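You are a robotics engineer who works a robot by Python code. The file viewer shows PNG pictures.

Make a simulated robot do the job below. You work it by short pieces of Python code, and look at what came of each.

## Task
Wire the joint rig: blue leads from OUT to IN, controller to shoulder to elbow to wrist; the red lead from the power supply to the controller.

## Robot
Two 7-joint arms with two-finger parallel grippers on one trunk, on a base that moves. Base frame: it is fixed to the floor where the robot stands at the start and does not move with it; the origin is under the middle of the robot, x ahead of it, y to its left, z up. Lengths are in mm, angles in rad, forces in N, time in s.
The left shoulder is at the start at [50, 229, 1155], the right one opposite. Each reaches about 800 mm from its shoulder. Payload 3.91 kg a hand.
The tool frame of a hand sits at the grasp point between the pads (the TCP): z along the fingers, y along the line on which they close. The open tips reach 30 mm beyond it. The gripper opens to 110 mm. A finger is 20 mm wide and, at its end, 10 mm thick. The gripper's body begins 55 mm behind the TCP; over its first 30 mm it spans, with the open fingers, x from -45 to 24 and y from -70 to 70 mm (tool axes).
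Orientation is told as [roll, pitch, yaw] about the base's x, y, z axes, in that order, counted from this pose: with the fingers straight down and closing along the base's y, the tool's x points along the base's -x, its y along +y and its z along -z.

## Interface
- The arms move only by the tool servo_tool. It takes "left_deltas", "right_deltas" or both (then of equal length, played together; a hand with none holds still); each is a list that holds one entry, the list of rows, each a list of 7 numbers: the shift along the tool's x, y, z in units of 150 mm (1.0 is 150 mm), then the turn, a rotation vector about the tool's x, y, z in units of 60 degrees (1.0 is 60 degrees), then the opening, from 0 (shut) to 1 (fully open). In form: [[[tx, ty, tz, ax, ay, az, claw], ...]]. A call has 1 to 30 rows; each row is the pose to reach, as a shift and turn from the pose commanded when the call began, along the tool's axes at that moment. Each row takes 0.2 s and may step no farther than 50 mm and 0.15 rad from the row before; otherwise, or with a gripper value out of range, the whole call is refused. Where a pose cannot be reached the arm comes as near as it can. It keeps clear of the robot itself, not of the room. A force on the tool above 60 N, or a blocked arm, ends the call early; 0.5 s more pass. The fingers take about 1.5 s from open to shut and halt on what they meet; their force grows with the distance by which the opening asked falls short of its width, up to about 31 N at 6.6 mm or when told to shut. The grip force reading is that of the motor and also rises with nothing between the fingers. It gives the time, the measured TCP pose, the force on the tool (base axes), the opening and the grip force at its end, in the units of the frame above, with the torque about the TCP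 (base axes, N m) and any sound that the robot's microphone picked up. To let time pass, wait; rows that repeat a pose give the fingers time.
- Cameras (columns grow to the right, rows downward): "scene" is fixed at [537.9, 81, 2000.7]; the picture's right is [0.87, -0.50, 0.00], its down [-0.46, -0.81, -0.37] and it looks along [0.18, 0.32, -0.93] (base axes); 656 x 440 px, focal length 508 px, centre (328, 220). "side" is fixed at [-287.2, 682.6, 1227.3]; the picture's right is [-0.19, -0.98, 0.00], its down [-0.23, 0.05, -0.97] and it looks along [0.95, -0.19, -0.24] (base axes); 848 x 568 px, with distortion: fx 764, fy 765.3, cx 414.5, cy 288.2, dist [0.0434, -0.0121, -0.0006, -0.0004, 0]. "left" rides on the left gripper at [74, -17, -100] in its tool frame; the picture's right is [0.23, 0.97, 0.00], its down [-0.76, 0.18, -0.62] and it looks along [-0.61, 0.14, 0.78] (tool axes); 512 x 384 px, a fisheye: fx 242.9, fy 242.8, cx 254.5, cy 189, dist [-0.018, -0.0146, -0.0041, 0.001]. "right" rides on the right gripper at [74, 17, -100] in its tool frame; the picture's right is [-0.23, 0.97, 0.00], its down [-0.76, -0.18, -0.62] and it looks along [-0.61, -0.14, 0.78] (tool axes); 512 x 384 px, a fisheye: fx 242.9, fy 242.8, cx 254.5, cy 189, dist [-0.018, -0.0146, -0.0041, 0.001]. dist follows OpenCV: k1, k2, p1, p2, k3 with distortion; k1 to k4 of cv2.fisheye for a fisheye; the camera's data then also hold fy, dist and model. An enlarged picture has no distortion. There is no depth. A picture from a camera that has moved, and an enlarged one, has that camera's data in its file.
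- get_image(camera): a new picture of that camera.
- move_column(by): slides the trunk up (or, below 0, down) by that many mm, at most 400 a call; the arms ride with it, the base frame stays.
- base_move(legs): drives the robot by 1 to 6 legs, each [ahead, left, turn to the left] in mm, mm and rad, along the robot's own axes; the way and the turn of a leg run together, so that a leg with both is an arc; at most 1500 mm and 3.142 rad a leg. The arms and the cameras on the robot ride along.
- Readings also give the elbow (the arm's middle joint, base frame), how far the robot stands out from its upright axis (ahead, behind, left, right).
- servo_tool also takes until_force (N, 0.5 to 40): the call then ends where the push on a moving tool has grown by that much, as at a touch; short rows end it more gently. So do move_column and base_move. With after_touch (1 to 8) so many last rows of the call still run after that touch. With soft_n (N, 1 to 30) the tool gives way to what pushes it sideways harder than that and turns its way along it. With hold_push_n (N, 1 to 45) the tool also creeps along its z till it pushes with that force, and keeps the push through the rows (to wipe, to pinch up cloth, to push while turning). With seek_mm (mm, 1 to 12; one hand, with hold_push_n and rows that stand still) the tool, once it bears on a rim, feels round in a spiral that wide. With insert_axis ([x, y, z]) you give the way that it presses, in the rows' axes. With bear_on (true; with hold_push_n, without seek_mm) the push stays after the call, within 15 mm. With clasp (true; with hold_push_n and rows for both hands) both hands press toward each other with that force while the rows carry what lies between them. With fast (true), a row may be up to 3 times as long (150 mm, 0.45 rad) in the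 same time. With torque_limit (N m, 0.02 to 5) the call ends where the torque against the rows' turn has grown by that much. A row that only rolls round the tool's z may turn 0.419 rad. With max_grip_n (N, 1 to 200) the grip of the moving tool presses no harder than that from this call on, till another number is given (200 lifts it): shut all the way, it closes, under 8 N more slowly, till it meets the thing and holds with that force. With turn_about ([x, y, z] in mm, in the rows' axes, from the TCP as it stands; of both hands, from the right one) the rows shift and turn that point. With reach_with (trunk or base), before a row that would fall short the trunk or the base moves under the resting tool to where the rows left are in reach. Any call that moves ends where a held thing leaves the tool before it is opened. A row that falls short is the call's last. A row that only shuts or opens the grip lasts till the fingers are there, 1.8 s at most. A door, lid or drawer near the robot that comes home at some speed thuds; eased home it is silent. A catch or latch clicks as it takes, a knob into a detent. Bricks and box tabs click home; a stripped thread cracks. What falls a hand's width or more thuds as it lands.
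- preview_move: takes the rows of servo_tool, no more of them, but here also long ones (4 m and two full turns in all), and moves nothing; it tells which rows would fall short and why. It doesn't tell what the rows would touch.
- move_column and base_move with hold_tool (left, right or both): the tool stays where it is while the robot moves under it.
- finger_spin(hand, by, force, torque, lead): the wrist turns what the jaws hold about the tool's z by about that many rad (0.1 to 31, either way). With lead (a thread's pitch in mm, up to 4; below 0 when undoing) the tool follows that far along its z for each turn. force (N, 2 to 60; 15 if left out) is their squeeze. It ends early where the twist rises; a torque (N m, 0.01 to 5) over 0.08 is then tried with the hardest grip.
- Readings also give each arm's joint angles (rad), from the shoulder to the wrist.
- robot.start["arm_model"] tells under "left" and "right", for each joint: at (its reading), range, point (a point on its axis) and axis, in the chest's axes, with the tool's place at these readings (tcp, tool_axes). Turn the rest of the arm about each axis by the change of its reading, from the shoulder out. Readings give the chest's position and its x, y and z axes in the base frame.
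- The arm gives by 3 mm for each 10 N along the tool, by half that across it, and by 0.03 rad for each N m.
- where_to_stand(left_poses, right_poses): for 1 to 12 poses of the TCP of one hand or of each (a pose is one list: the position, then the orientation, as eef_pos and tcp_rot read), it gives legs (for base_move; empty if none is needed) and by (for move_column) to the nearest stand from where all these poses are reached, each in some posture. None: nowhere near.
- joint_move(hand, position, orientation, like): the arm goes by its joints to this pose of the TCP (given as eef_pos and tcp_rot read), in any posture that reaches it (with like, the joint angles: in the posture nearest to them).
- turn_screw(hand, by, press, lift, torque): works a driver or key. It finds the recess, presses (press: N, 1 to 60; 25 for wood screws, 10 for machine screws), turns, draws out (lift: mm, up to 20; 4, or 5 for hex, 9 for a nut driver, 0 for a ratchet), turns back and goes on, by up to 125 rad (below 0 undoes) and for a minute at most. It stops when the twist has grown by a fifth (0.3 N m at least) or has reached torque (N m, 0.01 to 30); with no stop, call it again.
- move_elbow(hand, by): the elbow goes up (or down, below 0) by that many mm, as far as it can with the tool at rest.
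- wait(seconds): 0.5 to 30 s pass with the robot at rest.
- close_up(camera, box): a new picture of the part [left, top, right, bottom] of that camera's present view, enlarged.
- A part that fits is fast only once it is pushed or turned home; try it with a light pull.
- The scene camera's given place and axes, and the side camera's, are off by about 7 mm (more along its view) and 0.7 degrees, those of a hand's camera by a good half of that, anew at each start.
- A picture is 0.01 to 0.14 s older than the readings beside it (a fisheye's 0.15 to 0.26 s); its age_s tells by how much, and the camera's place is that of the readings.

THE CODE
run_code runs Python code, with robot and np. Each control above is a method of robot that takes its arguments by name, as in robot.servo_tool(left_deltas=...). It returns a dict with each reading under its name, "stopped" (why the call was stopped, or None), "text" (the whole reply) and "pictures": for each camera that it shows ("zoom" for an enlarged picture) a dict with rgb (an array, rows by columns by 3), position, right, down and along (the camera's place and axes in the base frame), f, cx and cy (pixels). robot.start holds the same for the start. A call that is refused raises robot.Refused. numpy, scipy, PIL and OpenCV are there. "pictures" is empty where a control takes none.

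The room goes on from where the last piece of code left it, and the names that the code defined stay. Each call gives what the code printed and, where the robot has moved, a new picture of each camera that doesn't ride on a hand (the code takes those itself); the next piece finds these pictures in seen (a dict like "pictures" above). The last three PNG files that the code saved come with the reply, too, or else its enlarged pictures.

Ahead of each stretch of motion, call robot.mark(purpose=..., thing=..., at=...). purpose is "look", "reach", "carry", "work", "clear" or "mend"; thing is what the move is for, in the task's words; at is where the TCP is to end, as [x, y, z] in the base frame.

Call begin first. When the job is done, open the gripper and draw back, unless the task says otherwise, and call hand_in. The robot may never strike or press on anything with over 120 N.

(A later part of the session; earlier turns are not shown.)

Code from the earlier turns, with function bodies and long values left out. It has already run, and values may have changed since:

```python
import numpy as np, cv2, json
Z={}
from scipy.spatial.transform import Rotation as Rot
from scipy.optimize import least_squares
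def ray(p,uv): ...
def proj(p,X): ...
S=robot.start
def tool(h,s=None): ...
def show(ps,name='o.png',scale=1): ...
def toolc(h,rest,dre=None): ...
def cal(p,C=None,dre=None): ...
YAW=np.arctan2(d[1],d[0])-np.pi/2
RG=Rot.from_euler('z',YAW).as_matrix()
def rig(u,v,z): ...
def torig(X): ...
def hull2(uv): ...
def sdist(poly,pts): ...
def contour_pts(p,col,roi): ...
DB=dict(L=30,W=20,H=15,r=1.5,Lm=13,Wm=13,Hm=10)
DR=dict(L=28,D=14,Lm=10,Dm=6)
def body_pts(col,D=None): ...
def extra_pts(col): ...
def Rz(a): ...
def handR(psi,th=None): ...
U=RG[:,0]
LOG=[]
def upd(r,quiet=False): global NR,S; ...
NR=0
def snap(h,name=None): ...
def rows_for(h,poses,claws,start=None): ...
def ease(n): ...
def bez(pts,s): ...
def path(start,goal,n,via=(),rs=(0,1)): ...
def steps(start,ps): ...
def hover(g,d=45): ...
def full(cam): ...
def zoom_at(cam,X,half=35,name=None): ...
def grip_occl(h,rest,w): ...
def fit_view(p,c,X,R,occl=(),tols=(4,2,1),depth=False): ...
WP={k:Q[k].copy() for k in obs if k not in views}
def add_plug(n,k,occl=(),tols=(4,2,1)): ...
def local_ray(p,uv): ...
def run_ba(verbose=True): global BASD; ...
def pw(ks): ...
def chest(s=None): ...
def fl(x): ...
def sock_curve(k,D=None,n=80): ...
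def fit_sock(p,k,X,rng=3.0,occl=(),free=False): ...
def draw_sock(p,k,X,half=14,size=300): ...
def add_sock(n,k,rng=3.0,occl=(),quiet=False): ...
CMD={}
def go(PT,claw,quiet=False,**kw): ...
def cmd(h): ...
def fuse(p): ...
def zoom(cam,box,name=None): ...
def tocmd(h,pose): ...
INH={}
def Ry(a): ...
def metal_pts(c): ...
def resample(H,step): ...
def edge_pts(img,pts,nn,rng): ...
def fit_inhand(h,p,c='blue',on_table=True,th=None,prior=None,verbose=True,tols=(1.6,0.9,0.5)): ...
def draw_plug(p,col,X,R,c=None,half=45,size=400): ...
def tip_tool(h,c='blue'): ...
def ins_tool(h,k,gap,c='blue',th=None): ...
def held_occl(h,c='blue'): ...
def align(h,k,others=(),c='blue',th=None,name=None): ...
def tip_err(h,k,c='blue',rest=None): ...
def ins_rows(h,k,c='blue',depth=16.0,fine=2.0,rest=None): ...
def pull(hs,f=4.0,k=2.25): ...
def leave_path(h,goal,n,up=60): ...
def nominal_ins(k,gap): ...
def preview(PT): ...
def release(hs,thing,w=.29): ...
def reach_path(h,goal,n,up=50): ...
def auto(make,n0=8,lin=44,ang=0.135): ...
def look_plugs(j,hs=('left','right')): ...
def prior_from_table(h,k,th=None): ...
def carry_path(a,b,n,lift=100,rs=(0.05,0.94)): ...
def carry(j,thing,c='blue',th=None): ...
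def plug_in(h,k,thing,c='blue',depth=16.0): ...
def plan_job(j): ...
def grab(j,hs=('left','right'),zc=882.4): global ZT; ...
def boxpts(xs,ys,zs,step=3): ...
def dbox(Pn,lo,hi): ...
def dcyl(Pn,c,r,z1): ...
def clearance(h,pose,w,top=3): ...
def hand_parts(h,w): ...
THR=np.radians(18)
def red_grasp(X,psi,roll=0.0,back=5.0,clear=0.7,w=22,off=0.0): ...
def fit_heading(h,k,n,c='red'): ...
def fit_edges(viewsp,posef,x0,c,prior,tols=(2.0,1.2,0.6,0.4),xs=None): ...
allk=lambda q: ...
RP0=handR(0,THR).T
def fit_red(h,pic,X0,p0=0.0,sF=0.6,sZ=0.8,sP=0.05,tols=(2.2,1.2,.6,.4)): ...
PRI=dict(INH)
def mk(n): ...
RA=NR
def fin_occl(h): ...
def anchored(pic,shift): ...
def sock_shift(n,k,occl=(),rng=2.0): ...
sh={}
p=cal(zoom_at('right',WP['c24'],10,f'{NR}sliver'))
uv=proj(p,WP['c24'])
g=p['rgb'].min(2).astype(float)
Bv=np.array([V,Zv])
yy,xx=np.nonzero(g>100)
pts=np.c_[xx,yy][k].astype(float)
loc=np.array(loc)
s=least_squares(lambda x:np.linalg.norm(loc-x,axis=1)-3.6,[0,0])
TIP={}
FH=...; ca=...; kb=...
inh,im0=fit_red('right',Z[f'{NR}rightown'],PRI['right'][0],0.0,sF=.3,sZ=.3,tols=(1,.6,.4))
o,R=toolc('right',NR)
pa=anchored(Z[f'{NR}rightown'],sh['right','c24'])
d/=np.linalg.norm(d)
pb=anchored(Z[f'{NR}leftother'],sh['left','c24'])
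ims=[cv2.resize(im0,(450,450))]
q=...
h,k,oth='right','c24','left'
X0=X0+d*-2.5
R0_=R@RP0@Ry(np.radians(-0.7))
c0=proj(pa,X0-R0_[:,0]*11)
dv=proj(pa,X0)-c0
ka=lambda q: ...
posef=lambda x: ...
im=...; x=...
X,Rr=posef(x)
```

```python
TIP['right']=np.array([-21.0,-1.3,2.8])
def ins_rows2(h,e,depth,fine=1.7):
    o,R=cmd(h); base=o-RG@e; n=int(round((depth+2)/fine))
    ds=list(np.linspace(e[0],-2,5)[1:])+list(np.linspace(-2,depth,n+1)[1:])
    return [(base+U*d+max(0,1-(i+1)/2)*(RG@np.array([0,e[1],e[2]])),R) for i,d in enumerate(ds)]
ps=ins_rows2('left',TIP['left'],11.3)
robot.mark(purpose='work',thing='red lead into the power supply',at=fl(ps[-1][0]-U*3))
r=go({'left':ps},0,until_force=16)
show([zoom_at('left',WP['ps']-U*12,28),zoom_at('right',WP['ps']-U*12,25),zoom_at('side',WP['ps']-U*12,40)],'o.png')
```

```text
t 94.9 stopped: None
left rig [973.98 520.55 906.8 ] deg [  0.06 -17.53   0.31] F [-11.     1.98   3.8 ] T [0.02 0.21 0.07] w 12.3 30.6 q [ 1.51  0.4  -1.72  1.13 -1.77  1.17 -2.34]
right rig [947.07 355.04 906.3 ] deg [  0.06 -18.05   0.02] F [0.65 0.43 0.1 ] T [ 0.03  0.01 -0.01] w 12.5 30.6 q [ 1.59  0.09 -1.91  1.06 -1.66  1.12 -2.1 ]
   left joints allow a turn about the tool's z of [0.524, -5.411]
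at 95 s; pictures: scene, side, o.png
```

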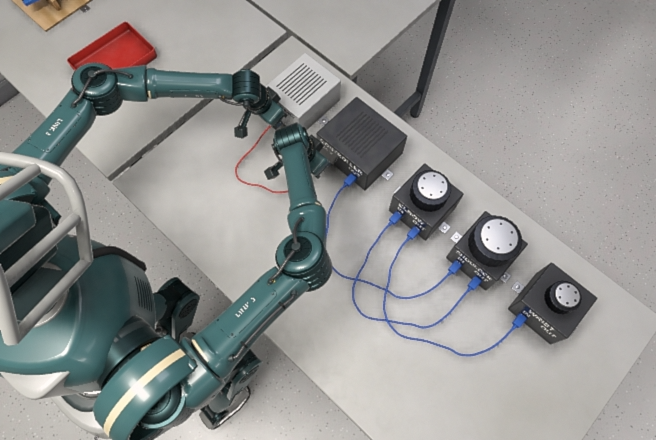

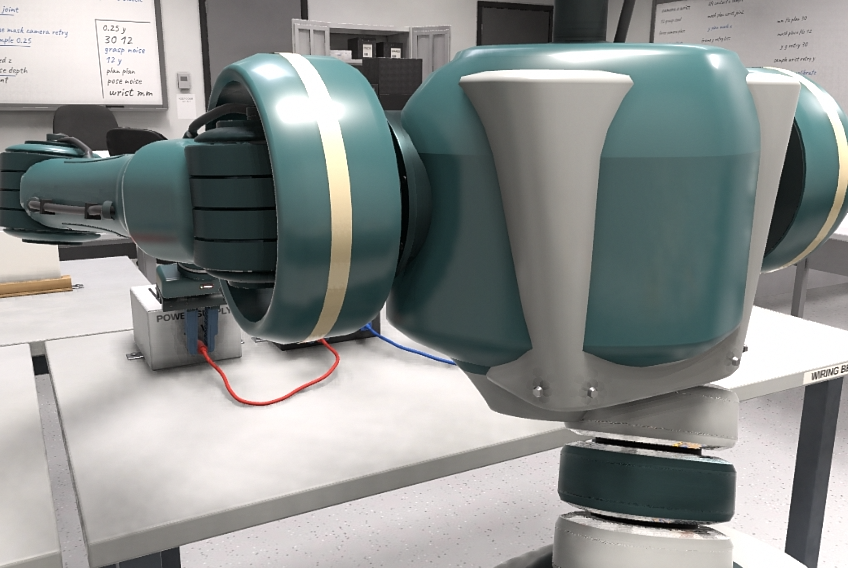

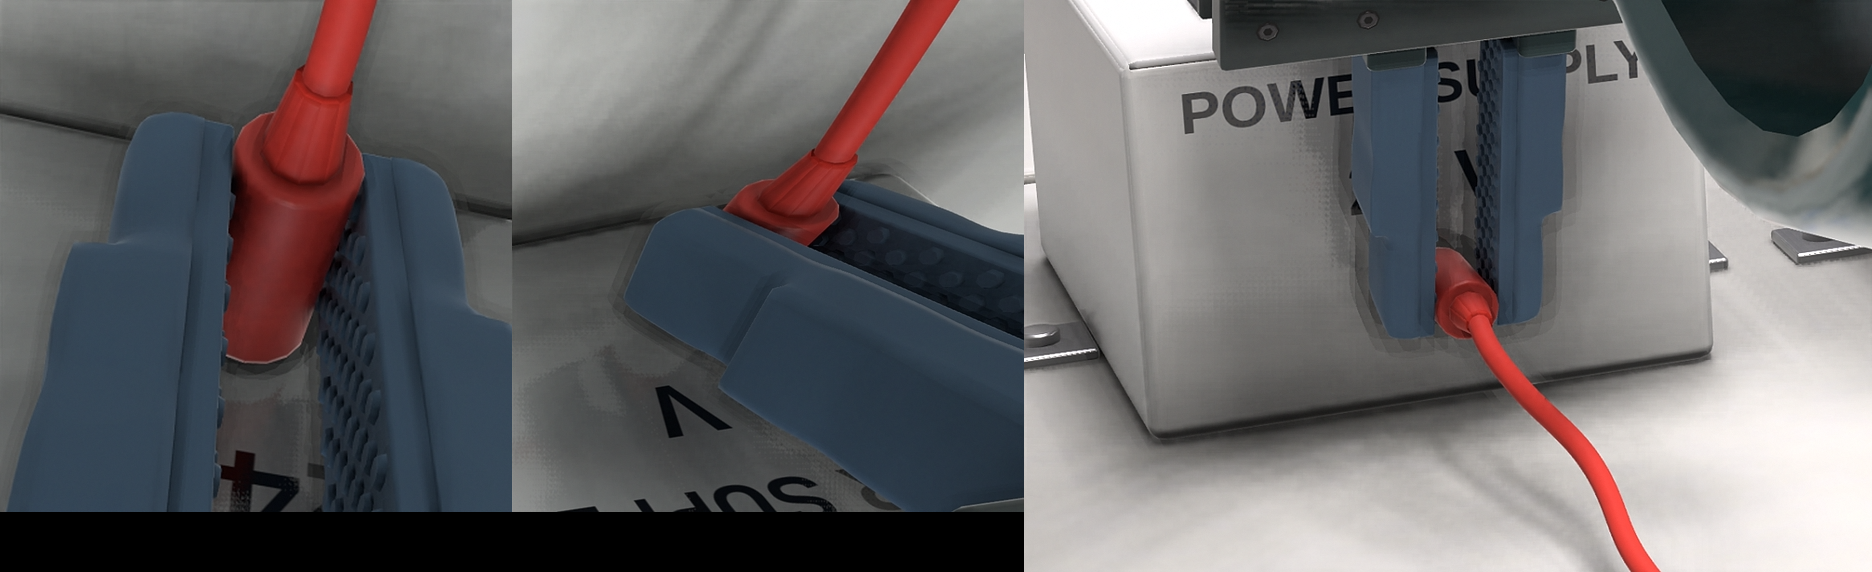

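```python
before=cal(zoom_at('right',WP['ps']-U*12,25,'ps_b')); sb=zoom_at('side',WP['ps']-U*12,25)
o,R=cmd('left')
r=go({'left':[(o+U*d+[0,0,.25*d],R) for d in(1.2,2.4,3.6,3.6)]},0,until_force=12)
show([before,zoom_at('right',WP['ps']-U*12,25),zoom_at('left',WP['ps']-U*12,28)],'o.png')
```

```text
t 95.8 stopped: None
left rig [976.44 520.75 908.4 ] deg [  0.11 -17.42   0.25] F [-10.43   0.76   1.8 ] T [0.08 0.2  0.  ] w 12.3 31.4 q [ 1.51  0.39 -1.72  1.1  -1.76  1.17 -2.36]
right rig [947.32 354.85 906.1 ] deg [  0.   -18.16  -0.15] F [ 0.56  0.46 -0.4 ] T [-0.01 -0.03  0.02] w 12.5 30.9 q [ 1.59  0.09 -1.9   1.06 -1.66  1.12 -2.1 ]
   left joints allow a turn about the tool's z of [0.524, -5.411]
   heard snap
at 96 s; pictures: scene, side, o.png
```

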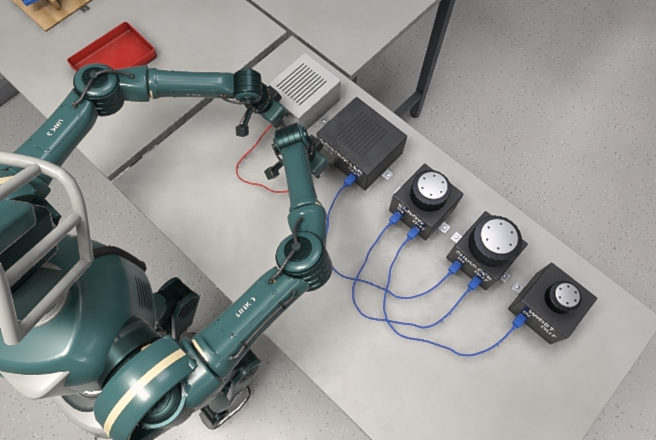

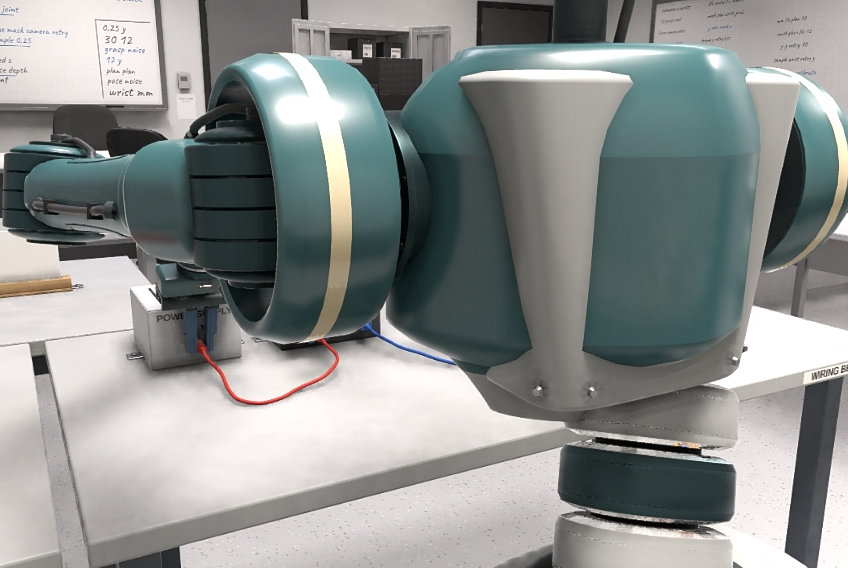

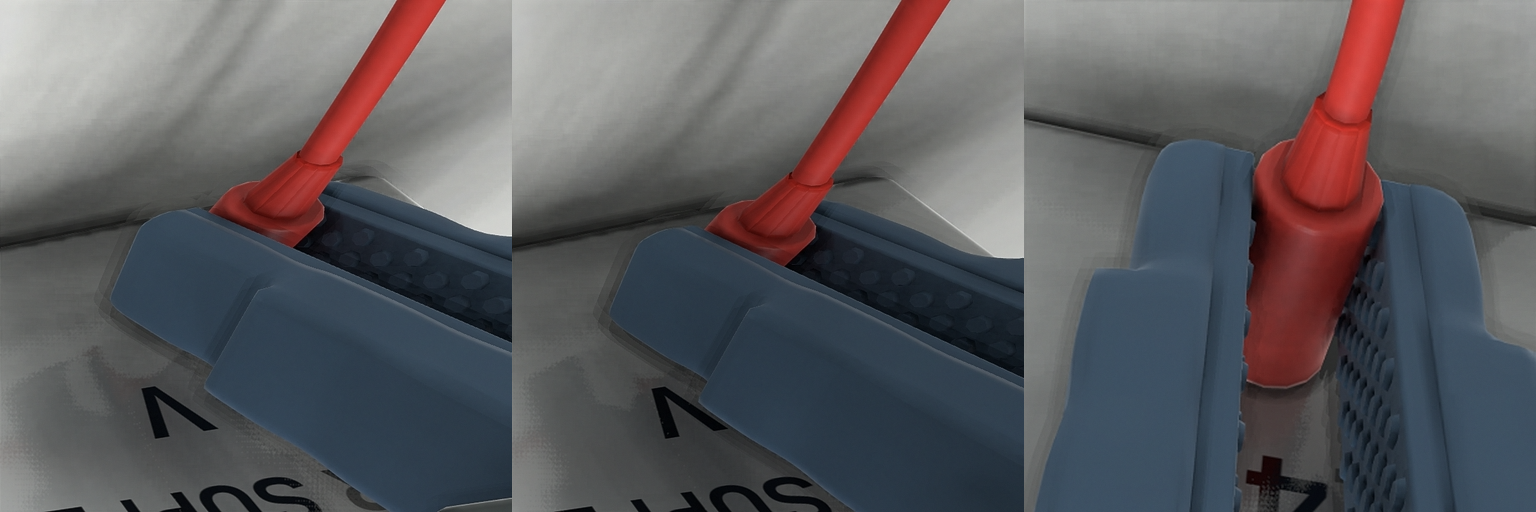

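```python
old=Z[f'{RA}rightown']
def sliver(p):
    pc=cal(p); uv=proj(pc,WP['c24']); g=p['rgb'].min(2).astype(float); yy,xx=np.nonzero(g>100); k=np.hypot(xx-uv[0],yy-uv[1])<45
    pts=np.c_[xx,yy][k].astype(float); o,R=toolc('right',p['rest']); out=[]
    for q in pts:
        c,d=ray(pc,q); X=c+d*((WP['c24']-c)@U)/(d@U); out.append(RP0.T@(R.T@(X-o)))
    out=np.array(out); s=least_squares(lambda x:np.linalg.norm(out[:,1:]-x,axis=1)-3.6,out[:,1:].mean(0)+[3,0]); return len(out),out[:,0].mean(),s.x
new=zoom_at('right',WP['c24'],10,'sl2')
print(sliver(Z[f'{RA}sliver']),sliver(new))
a,b=Z[f'{RA}sliver'],new; print(a['f'],a['cx'],a['cy'],b['f'],b['cx'],b['cy'])
M=np.array([[a['f']/b['f'],0,a['cx']-b['cx']*a['f']/b['f']],[0,a['f']/b['f'],a['cy']-b['cy']*a['f']/b['f']]])
show([a,cv2.warpAffine(b['rgb'],M,(512,512))],'o.png',scale=1.4)
```

```text
(149, np.float64(51.091027816602455), array([  1.33, -24.33])) (262, np.float64(52.377394733408636), array([  0.92, -25.48]))
1910.0 148.6 220.3 1910.0 143.7 221.9
at 96 s; pictures: o.png
```

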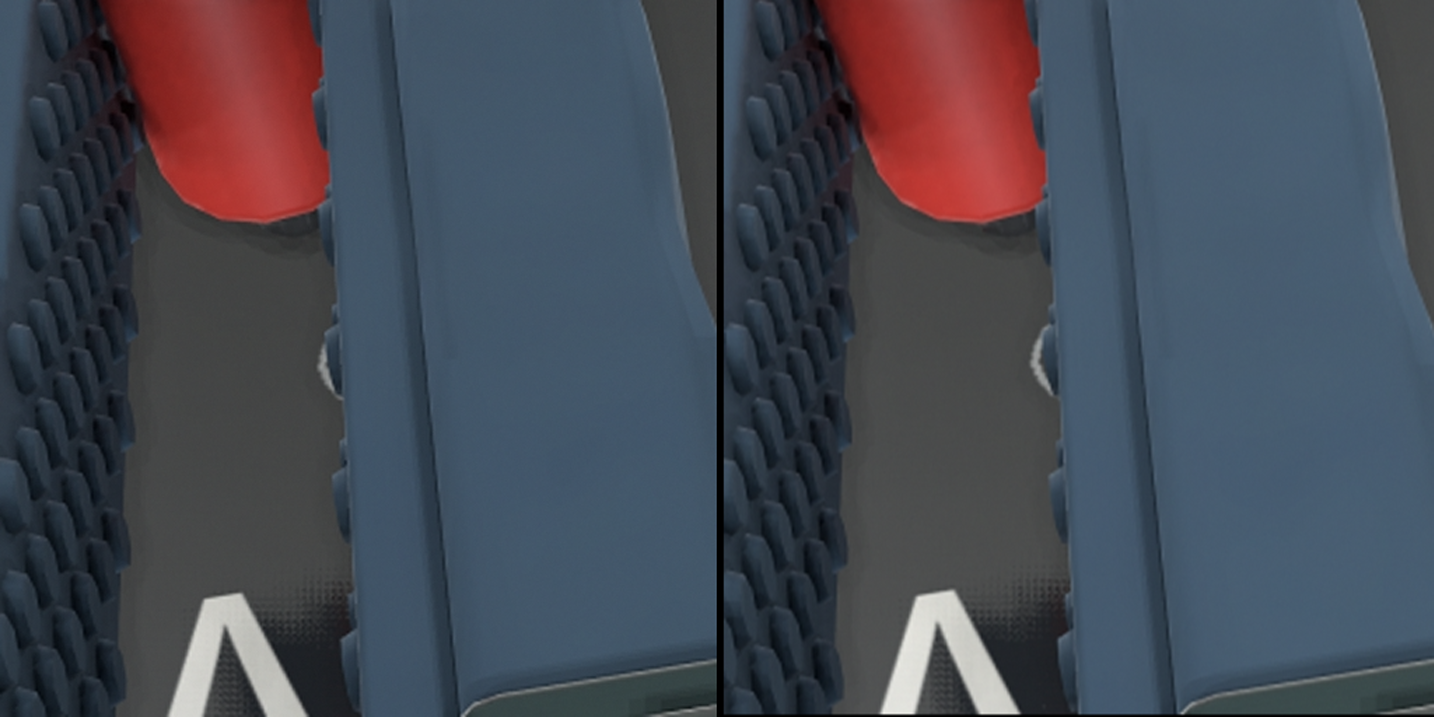

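```python
ps=ins_rows2('right',np.array([-21.4,-1.05,2.5]),14.7,fine=1.85)
robot.mark(purpose='work',thing='red lead into the controller 24 V socket',at=fl(ps[-1][0]-U*5))
r=go({'right':ps},0,until_force=20)
show([zoom_at('right',WP['c24']-U*12,28),zoom_at('left',WP['c24']-U*12,25)],'o.png')
if 'snap' in str(r.get('heard')):
    robot.mark(purpose='work',thing='red lead: light pull on both plugs',at=fl(tool('right')[0]-U*1))
    r=pull(['left','right'],f=4.0,k=2.1)
    show([zoom_at('left',WP['ps']-U*12,28),zoom_at('right',WP['c24']-U*12,28)],'o2.png')
```

```text
t 98.8 stopped: None
left rig [976.44 520.75 908.3 ] deg [  0.11 -17.76   0.14] F [-5.92  1.17 -0.2 ] T [0.01 0.2  0.01] w 12.3 31.5 q [ 1.5   0.39 -1.72  1.1  -1.77  1.17 -2.36]
right rig [980.13 355.87 904.3 ] deg [ -0.34 -16.9   -0.2 ] F [-18.36  -4.04   2.  ] T [-0.12  0.34 -0.1 ] w 12.5 30.8 q [ 1.54 -0.02 -1.87  0.76 -1.6   1.15 -2.3 ]
   right joints allow a turn about the tool's z of [5.236, -0.698]
   heard snap
t 99.4 stopped: None
left rig [976.25 520.8  908.1 ] deg [  0.11 -17.99   0.37] F [-2.33  0.92  1.3 ] T [ 0.02  0.07 -0.04] w 12.3 31.2 q [ 1.51  0.4  -1.72  1.13 -1.78  1.16 -2.34]
right rig [980.07 354.64 903.6 ] deg [ -0.11 -18.39  -0.15] F [ 7.54  0.74 -3.3 ] T [-0.   -0.1  -0.02] w 12.5 30.5 q [ 1.55  0.01 -1.88  0.84 -1.63  1.12 -2.24]
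   left joints allow a turn about the tool's z of [0.524, -5.411]
   right joints allow a turn about the tool's z of [5.236, -0.698]
at 99 s; pictures: scene, side, o.png, o2.png
```

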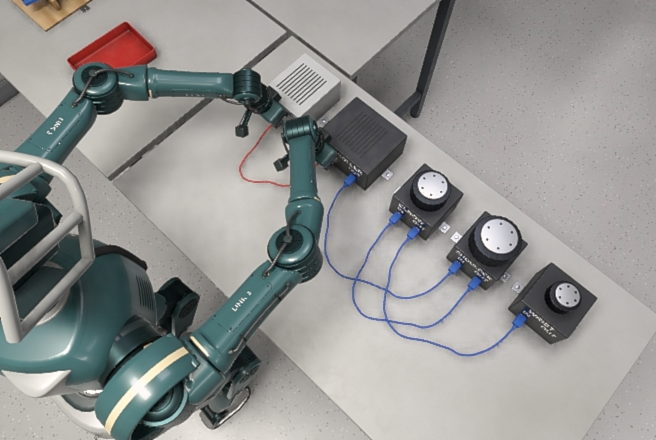

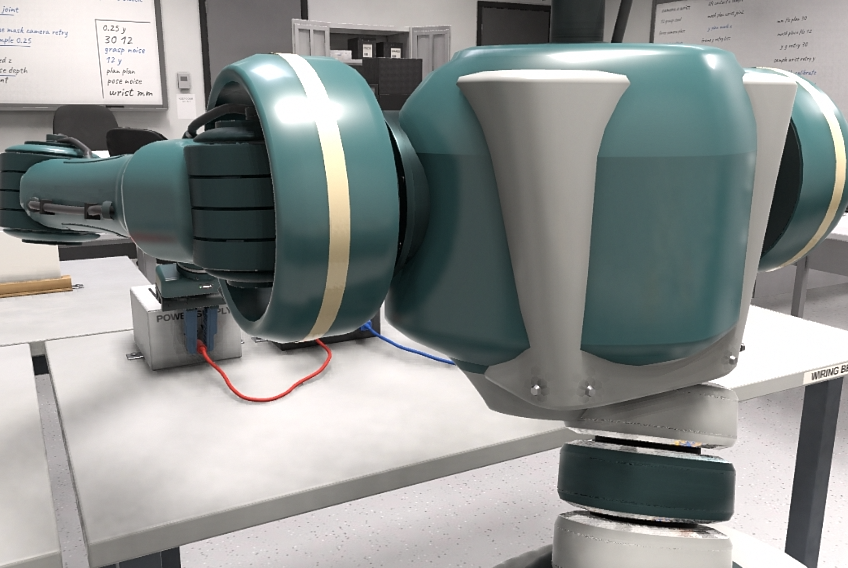

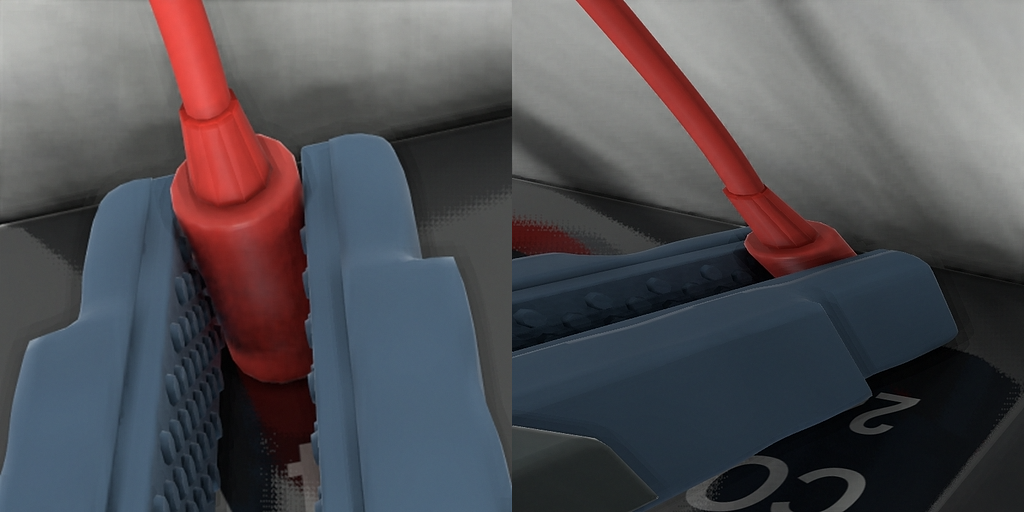

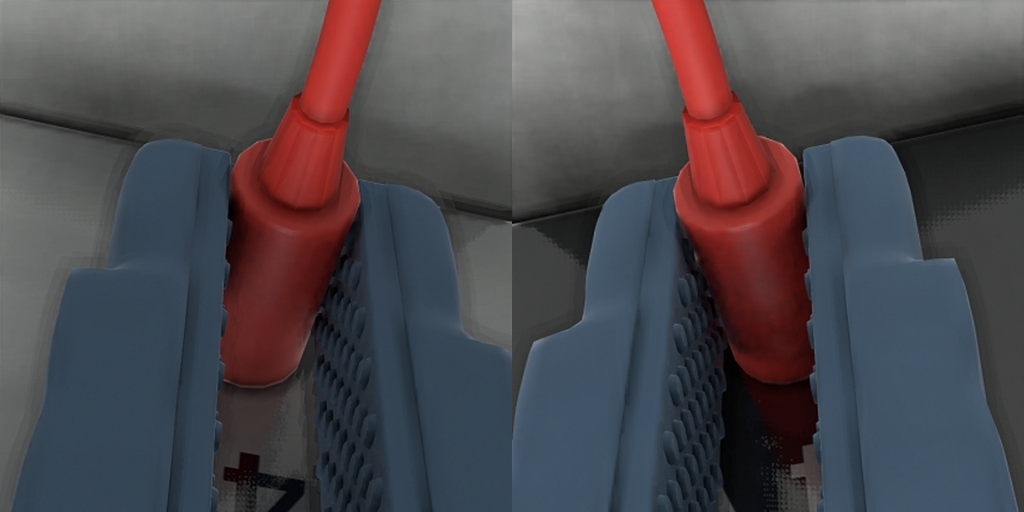

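```python
robot.mark(purpose='work',thing='red lead: light pull at the power supply',at=fl(tool('left')[0]-U*1))
(a,Ra),(b,Rb)=cmd('left'),cmd('right')
r=go({'left':[(a-U*2.4,Ra)]*2,'right':[(b+U*2.3,Rb)]*2},0)
show([zoom_at('left',WP['ps']-U*12,28),zoom_at('right',WP['c24']-U*12,28)],'o2.png')
```

```text
t 99.9 stopped: None
left rig [976.06 520.86 907.9 ] deg [ -0.06 -18.39   0.2 ] F [ 3.63  0.26 -0.2 ] T [-0.01 -0.06 -0.05] w 12.3 31.1 q [ 1.51  0.4  -1.72  1.13 -1.78  1.16 -2.34]
right rig [980.17 354.61 903.8 ] deg [  0.06 -18.28  -0.2 ] F [ 0.86 -0.26  0.8 ] T [-0.01 -0.05  0.  ] w 12.5 30.9 q [ 1.55  0.01 -1.88  0.83 -1.63  1.12 -2.25]
   left joints allow a turn about the tool's z of [0.698, -5.411]
   right joints allow a turn about the tool's z of [5.236, -0.698]
at 100 s; pictures: scene, side, o2.png
```

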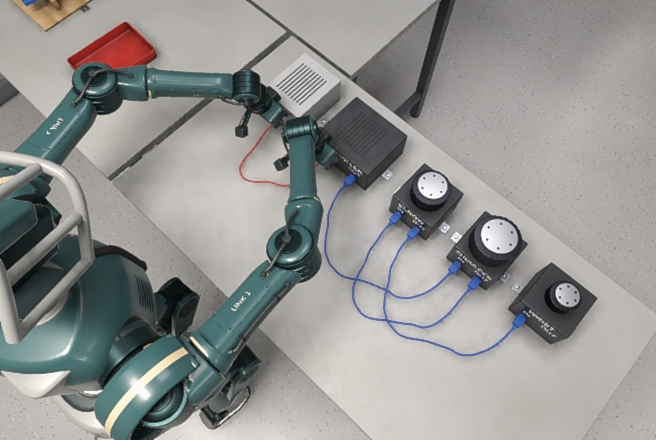

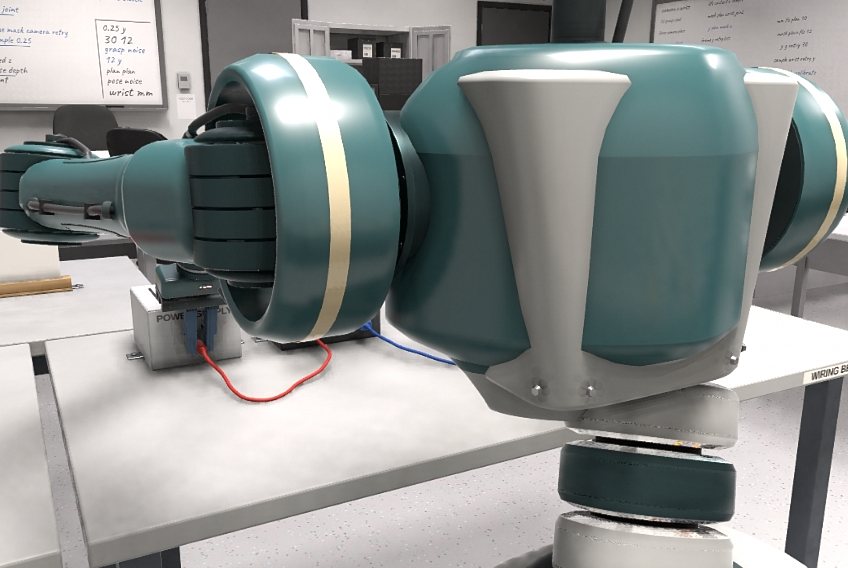

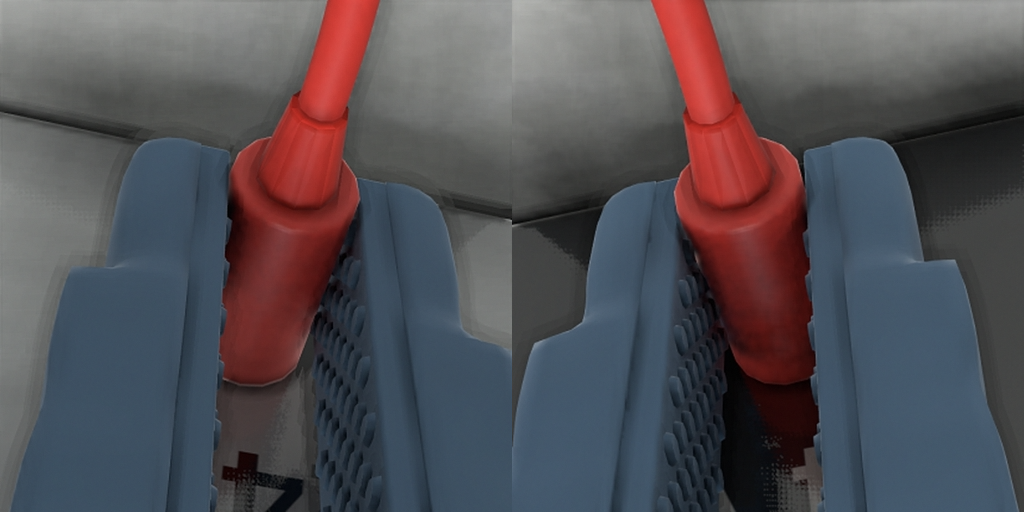

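```python
END={'left':(rig(770,590,1030),handR(YAW,THR)),'right':(rig(760,250,1030),handR(YAW,THR))}
PT={}
for h in END:
    o,R=cmd(h); d=-R[:,2]*0.6+np.array([0,0,.42])-U*0.15
    first=[(o,R),(o+d*6,R),(o+d*18,R)]
    rest=[(bez([o+d*18,o+d*110,END[h][0]],s),Rot.from_rotvec(Rot.from_matrix(END[h][1]@R.T).as_rotvec()*s).as_matrix()@R) for s in(.09,.2,.32,.45,.58,.7,.81,.9,.965,1)]
    PT[h]=first+rest; print(steps(cmd(h),PT[h]))
claw=[.27]*5+list(np.linspace(.4,1,7))+[1]
print(preview(PT))
robot.mark(purpose='clear',thing='red lead',at=fl(END['left'][0]))
r=go(PT,claw)
show([zoom('scene',[250,60,410,215]),zoom('scene',[370,180,560,350])],'o.png',scale=1.3)
show([snap('left'),snap('right')],'o2.png',scale=1.5)
```

```text
(np.float64(32.1), 0.001)
(np.float64(37.2), 0.0)
every row is in reach
t 103.4 stopped: None
left rig [ 770.92  588.01 1030.7 ] deg [  0.11 -18.28   0.02] F [ 0.39 -0.43 -0.5 ] T [ 0.01  0.03 -0.01] w 109.3 0.0 q [ 1.79  1.01 -1.65  2.16 -1.7   1.47 -1.99]
right rig [ 759.28  250.66 1031.7 ] deg [ -0.06 -18.11   0.14] F [-0.3   0.72  0.2 ] T [ 0.02 -0.02  0.04] w 109.8 0.0 q [ 1.99  0.68 -1.85  2.13 -1.62  1.34 -1.7 ]
   left joints allow a turn about the tool's z of [0.873, -4.887]
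   right joints allow a turn about the tool's z of [4.712, -1.222]
at 103 s; pictures: scene, side, o.png, o2.png
```

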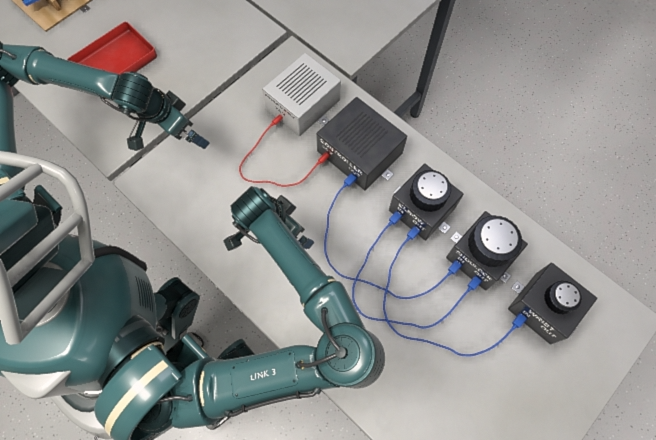

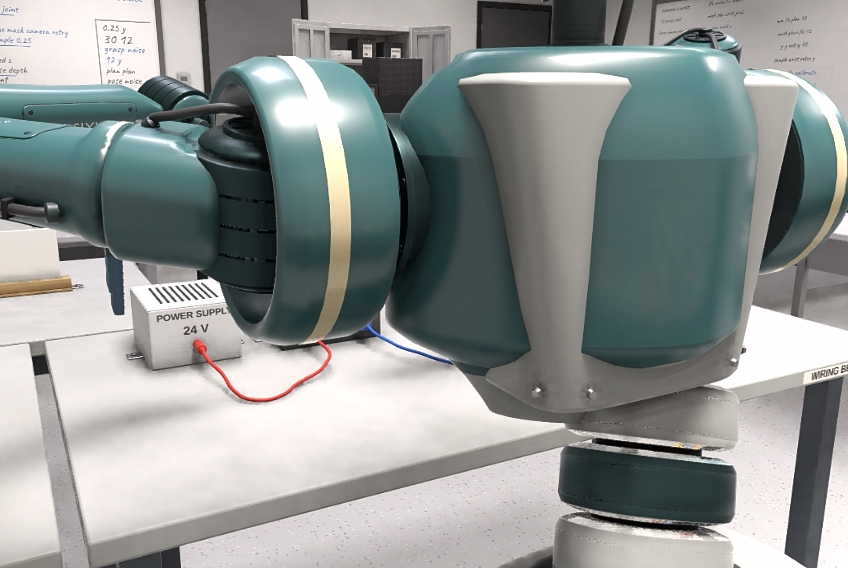

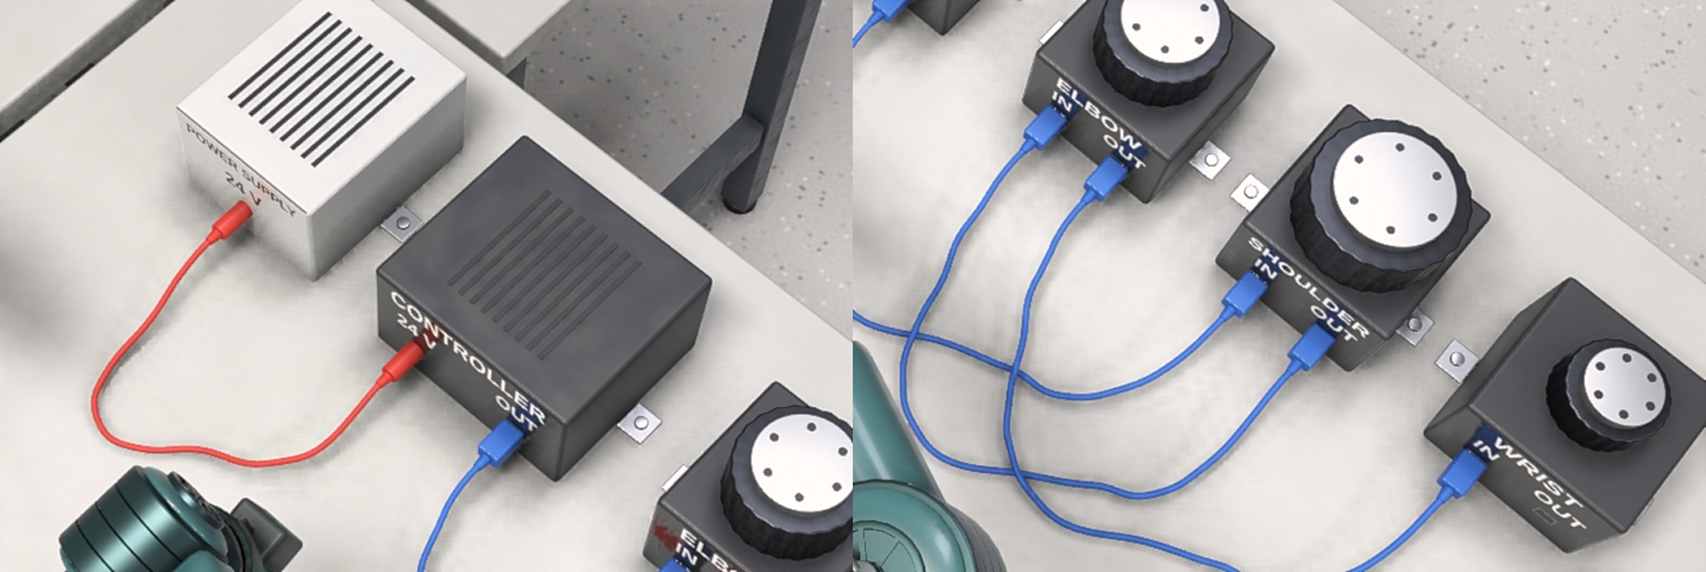

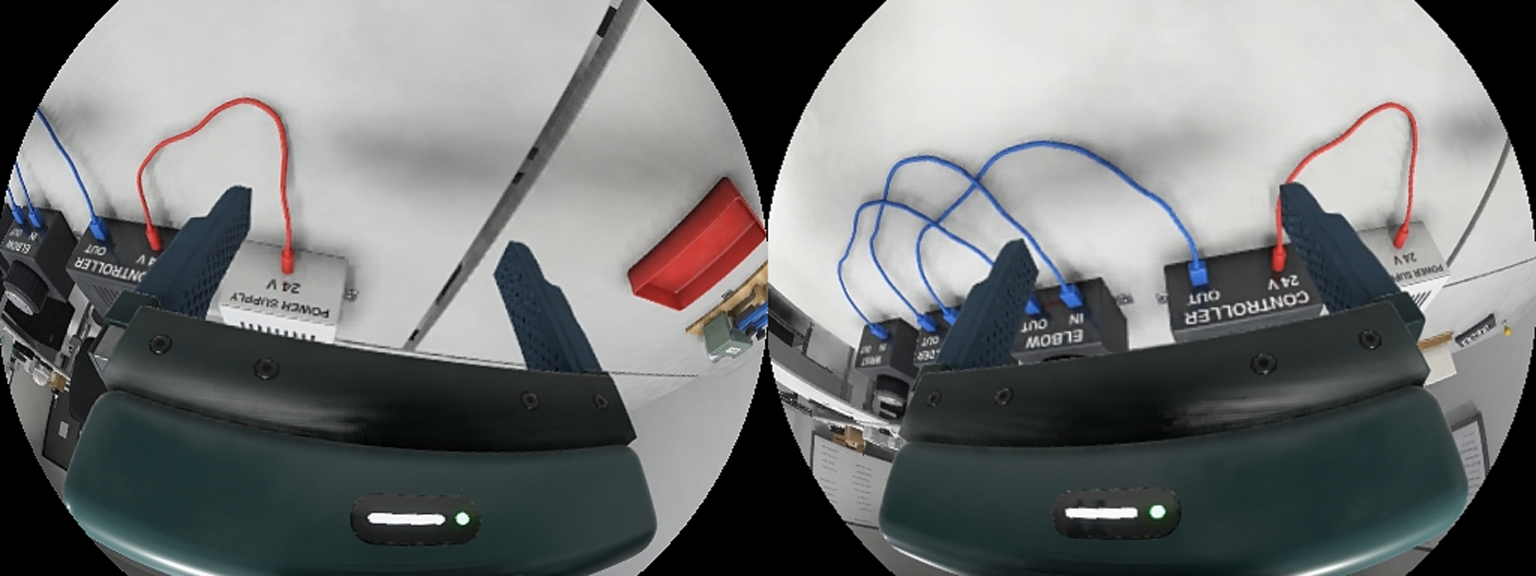

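```python
ims=[]
for k in('ps','c24','cout','sin','sout','ein','eout','win'):
    p=zoom_at('scene',WP[k]-U*12,30); uv=proj(cal(p),WP[k]-U*10)
    ims.append(cv2.warpAffine(p['rgb'],np.array([[2,0,200-2*uv[0]],[0,2,200-2*uv[1]]]),(400,400),flags=cv2.INTER_CUBIC))
show([np.vstack([np.hstack(ims[:4]),np.hstack(ims[4:])])],'final.png')
```

```text
at 103 s; pictures: final.png
```

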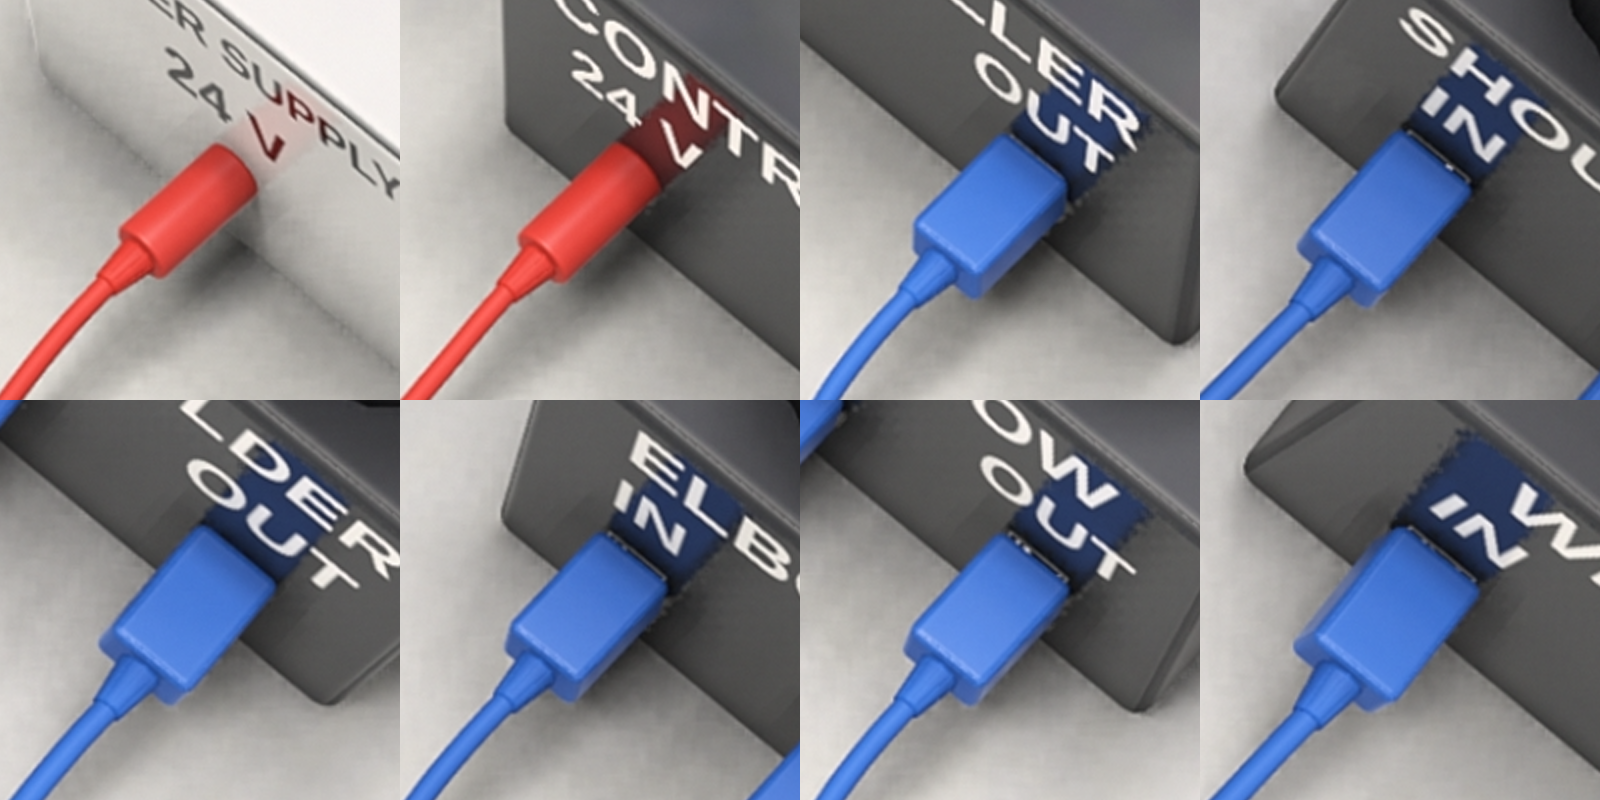

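```python
ims=[]
for k in('cout','sin','sout','ein','eout','win'):
    p=cal(zoom_at('scene',WP[k]-U*12,30)); X0=WP[k]-U*(DB['L']/2+1)
    f=fit_sock  # socket plane is WP[k]
    pts=None;X=X0
    for tol in(2,1,.6):
        H=hull2(proj(p,X+body_pts('blue')@RG.T)); c=contour_pts(p,'blue',H); mmpx=np.linalg.norm(X-p['position'])/p['f']
        kk=(np.abs(sdist(H,c))<tol/mmpx)&(sdist(hull2(proj(p,X+extra_pts('blue')[0]@RG.T)),c)>.3/mmpx); pts=c[kk]
        s=least_squares(lambda x:sdist(hull2(proj(p,X0+RG@[x[0],x[1],0]+body_pts('blue')@RG.T)),pts),torig(X-X0)[:2],loss='soft_l1'); X=X0+RG@[s.x[0],s.x[1],0]
    print(k,'gap mm',round(1-s.x[0],2),'aside',round(s.x[1],2))
    ims.append(draw_plug(p,'blue',X,RG,pts,half=25,size=300))
show(ims,'final2.png')
show([zoom_at('right',WP['cout']-U*8,22),zoom_at('right',WP['ein']-U*8,22),zoom_at('left',WP['cout']-U*8,22)],'final3.png')
```

```text
cout gap mm 0.51 aside -0.44
sin gap mm 1.4 aside 0.09
sout gap mm 0.28 aside 0.1
ein gap mm 1.08 aside 0.22
eout gap mm 1.3 aside -0.14
win gap mm 0.97 aside -0.37
at 103 s; pictures: final2.png, final3.png
```

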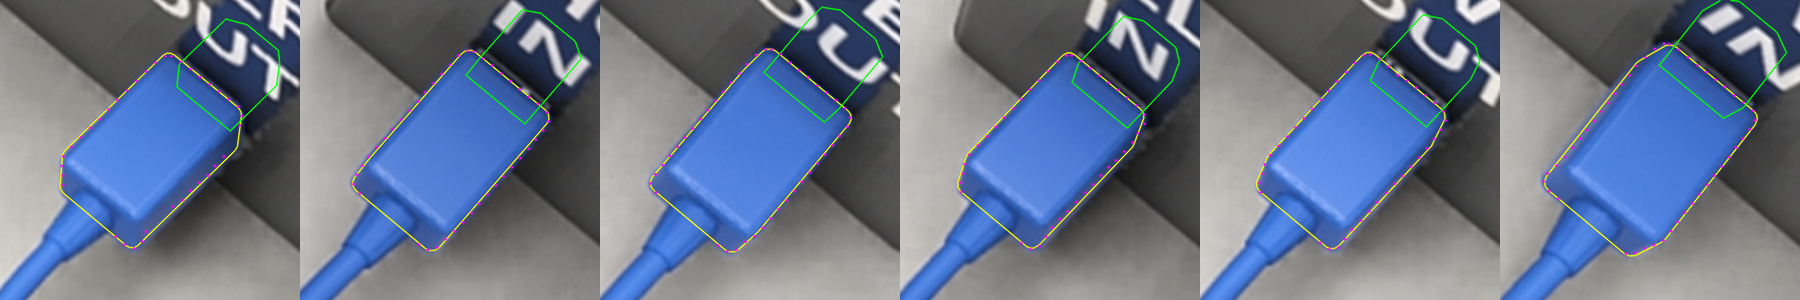

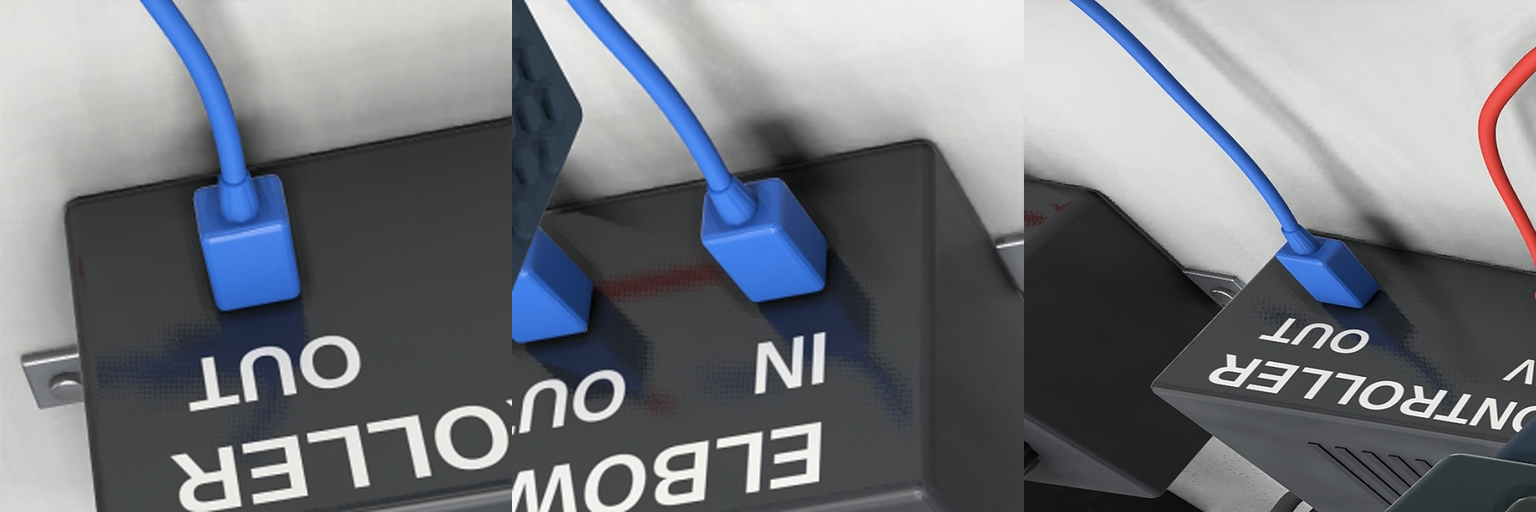

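```python
ims=[]
for k in('ps','c24'):
    p=cal(zoom_at('scene',WP[k]-U*12,30)); X0=WP[k]-U*(DR['L']/2); X=X0
    for tol in(2,1,.6):
        H=hull2(proj(p,X+body_pts('red')@RG.T)); c=contour_pts(p,'red',H); mmpx=np.linalg.norm(X-p['position'])/p['f']
        kk=(np.abs(sdist(H,c))<tol/mmpx)&(sdist(hull2(proj(p,X+extra_pts('red')[0]@RG.T)),c)>.3/mmpx); pts=c[kk]
        s=least_squares(lambda x:sdist(hull2(proj(p,X0+RG@[x[0],x[1],0]+body_pts('red')@RG.T)),pts),torig(X-X0)[:2],loss='soft_l1'); X=X0+RG@[s.x[0],s.x[1],0]
    print(k,'gap mm',round(-s.x[0],2),'aside',round(s.x[1],2)); ims.append(draw_plug(p,'red',X,RG,pts,half=25,size=500))
show(ims+[zoom_at('right',WP['ps']-U*8,18)],'final4.png')
for nr,r_ in LOG:
    if r_.get('heard'): print(nr,r_['time'],r_['heard'],torig(r_['left_wrist_force'])[0].round(1),torig(r_['right_wrist_force'])[0].round(1))
```

```text
ps gap mm -0.53 aside 0.18
c24 gap mm -0.61 aside -0.14
6 20.2 snap -9.8 -0.1
7 23.3 snap -6.9 -9.3
14 40.8 snap 0.2 -9.3
15 43.9 snap -10.1 -7.8
21 62.5 snap -10.0 -0.6
22 65.6 snap -8.3 -8.8
34 95.8 snap -10.4 0.6
35 98.8 snap -5.9 -18.4
at 103 s; pictures: final4.png
```

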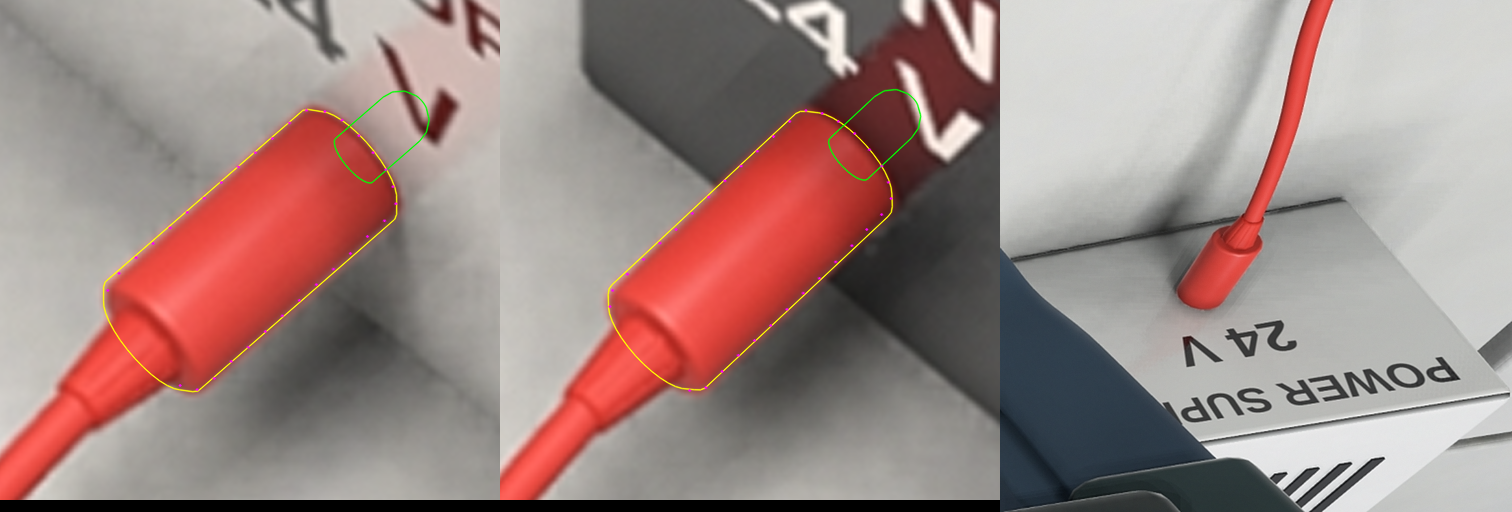

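```python
def seat_pose(k): return WP[k]-U*28.6+[0,0,25.3],handR(YAW)
robot.mark(purpose='reach',thing='blue lead (elbow to wrist), to press its plugs home',at=fl(seat_pose('eout')[0]))
r=upd(robot.base_move(legs=[[0.0,-270.0,0.0]])); CMD.clear(); print(torig([*S['robot x, y, heading'][:2],0]))
def to_seats(ks,claw0):
    GS={h:seat_pose(k) for h,k in ks.items()}
    def mk(n):
        return {h:path(cmd(h),(GS[h][0]+[0,0,.7],GS[h][1]),n,via=[0.5*(cmd(h)[0]+GS[h][0])*[1,1,0]+[0,0,max(cmd(h)[0][2],975)],GS[h][0]-U*22+[0,0,75]],rs=(0,.85)) for h in GS}
    PT=auto(mk); n=len(PT['left']); t=preview(PT); print(n,t)
    cl=list(np.interp(np.arange(n),[0,n*0.5],[claw0,.29]))
    for i in range(n-5,n): print([torig(PT[h][i][0]) for h in PT])
    return PT,cl,t
PT,cl,t=to_seats({'left':'eout','right':'win'},1.0)
if 'every' in t:
    r=go(PT,cl)
def look_seat(ks):
    out={};ims=[]
    for h,k in ks.items():
        X0=WP[k]-U*14.8; p=cal(zoom_at(h,X0,28)); f=fit_view(p,'blue',X0,RG,grip_occl(h,NR,32),tols=(3,1.5,.8))
        o,R=toolc(h,NR); out[h]=handR(0)@R.T@(f[0]-o); print(h,k,'plug centre from TCP (level frame)',out[h],'rms',round(f[2],2))
        ims.append(draw_plug(p,'blue',f[0],RG,f[1],half=28,size=500))
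    show(ims,'seat.png'); return out
off=look_seat({'left':'eout','right':'win'})
```

```text
t 106.4 stopped: None
left rig [ 771.79  320.85 1030.1 ] deg [  0.11 -18.22   0.2 ] F [ 0.63  0.02 -0.5 ] T [-0.01  0.01  0.  ] w 109.3 0.1 q [ 1.79  1.01 -1.65  2.15 -1.7   1.47 -1.99]
right rig [ 760.97  -16.22 1031.2 ] deg [ -0.23 -17.93   0.31] F [ 0.12 -0.98 -0.4 ] T [-0.03 -0.    0.  ] w 109.8 0.0 q [ 1.99  0.67 -1.85  2.13 -1.61  1.35 -1.7 ]
[342.41 105.95   0.  ]
13 every row is in reach
[array([943.84,  85.11, 958.48]), array([ 942.66, -221.82,  958.65])]
[array([955.15,  72.53, 942.42]), array([ 954.49, -232.79,  942.49])]
[array([963.09,  65.53, 927.64]), array([ 962.72, -238.9 ,  927.66])]
[array([968.13,  62.67, 915.46]), array([ 967.87, -241.39,  915.45])]
[array([970.86,  62.12, 907.13]), array([ 970.63, -241.87,  907.12])]
t 109.4 stopped: None
left rig [969.2  62.2 907.2] deg [ -0.06 -29.74   0.14] F [-0.49  0.46 -0.2 ] T [0.   0.01 0.02] w 32.2 0.2 q [ 1.48 -0.05 -1.75  0.95 -2.02  1.12 -1.99]
right rig [ 969.79 -243.44  905.8 ] deg [ -0.11 -30.08   0.25] F [-0.1   0.35 -0.2 ] T [ 0.02 -0.01  0.03] w 32.4 0.0 q [ 1.62  0.87 -1.95  1.34 -1.77  0.79 -2.52]
   left joints allow a turn about the tool's z of [1.047, -5.236]
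   right joints allow a turn about the tool's z of [5.585, -0.524]
left eout plug centre from TCP (level frame) [ 14.24  -0.11 -27.73] rms 0.78
right win plug centre from TCP (level frame) [ 14.21   1.39 -25.49] rms 0.86
at 109 s; pictures: scene, side, seat.png
```

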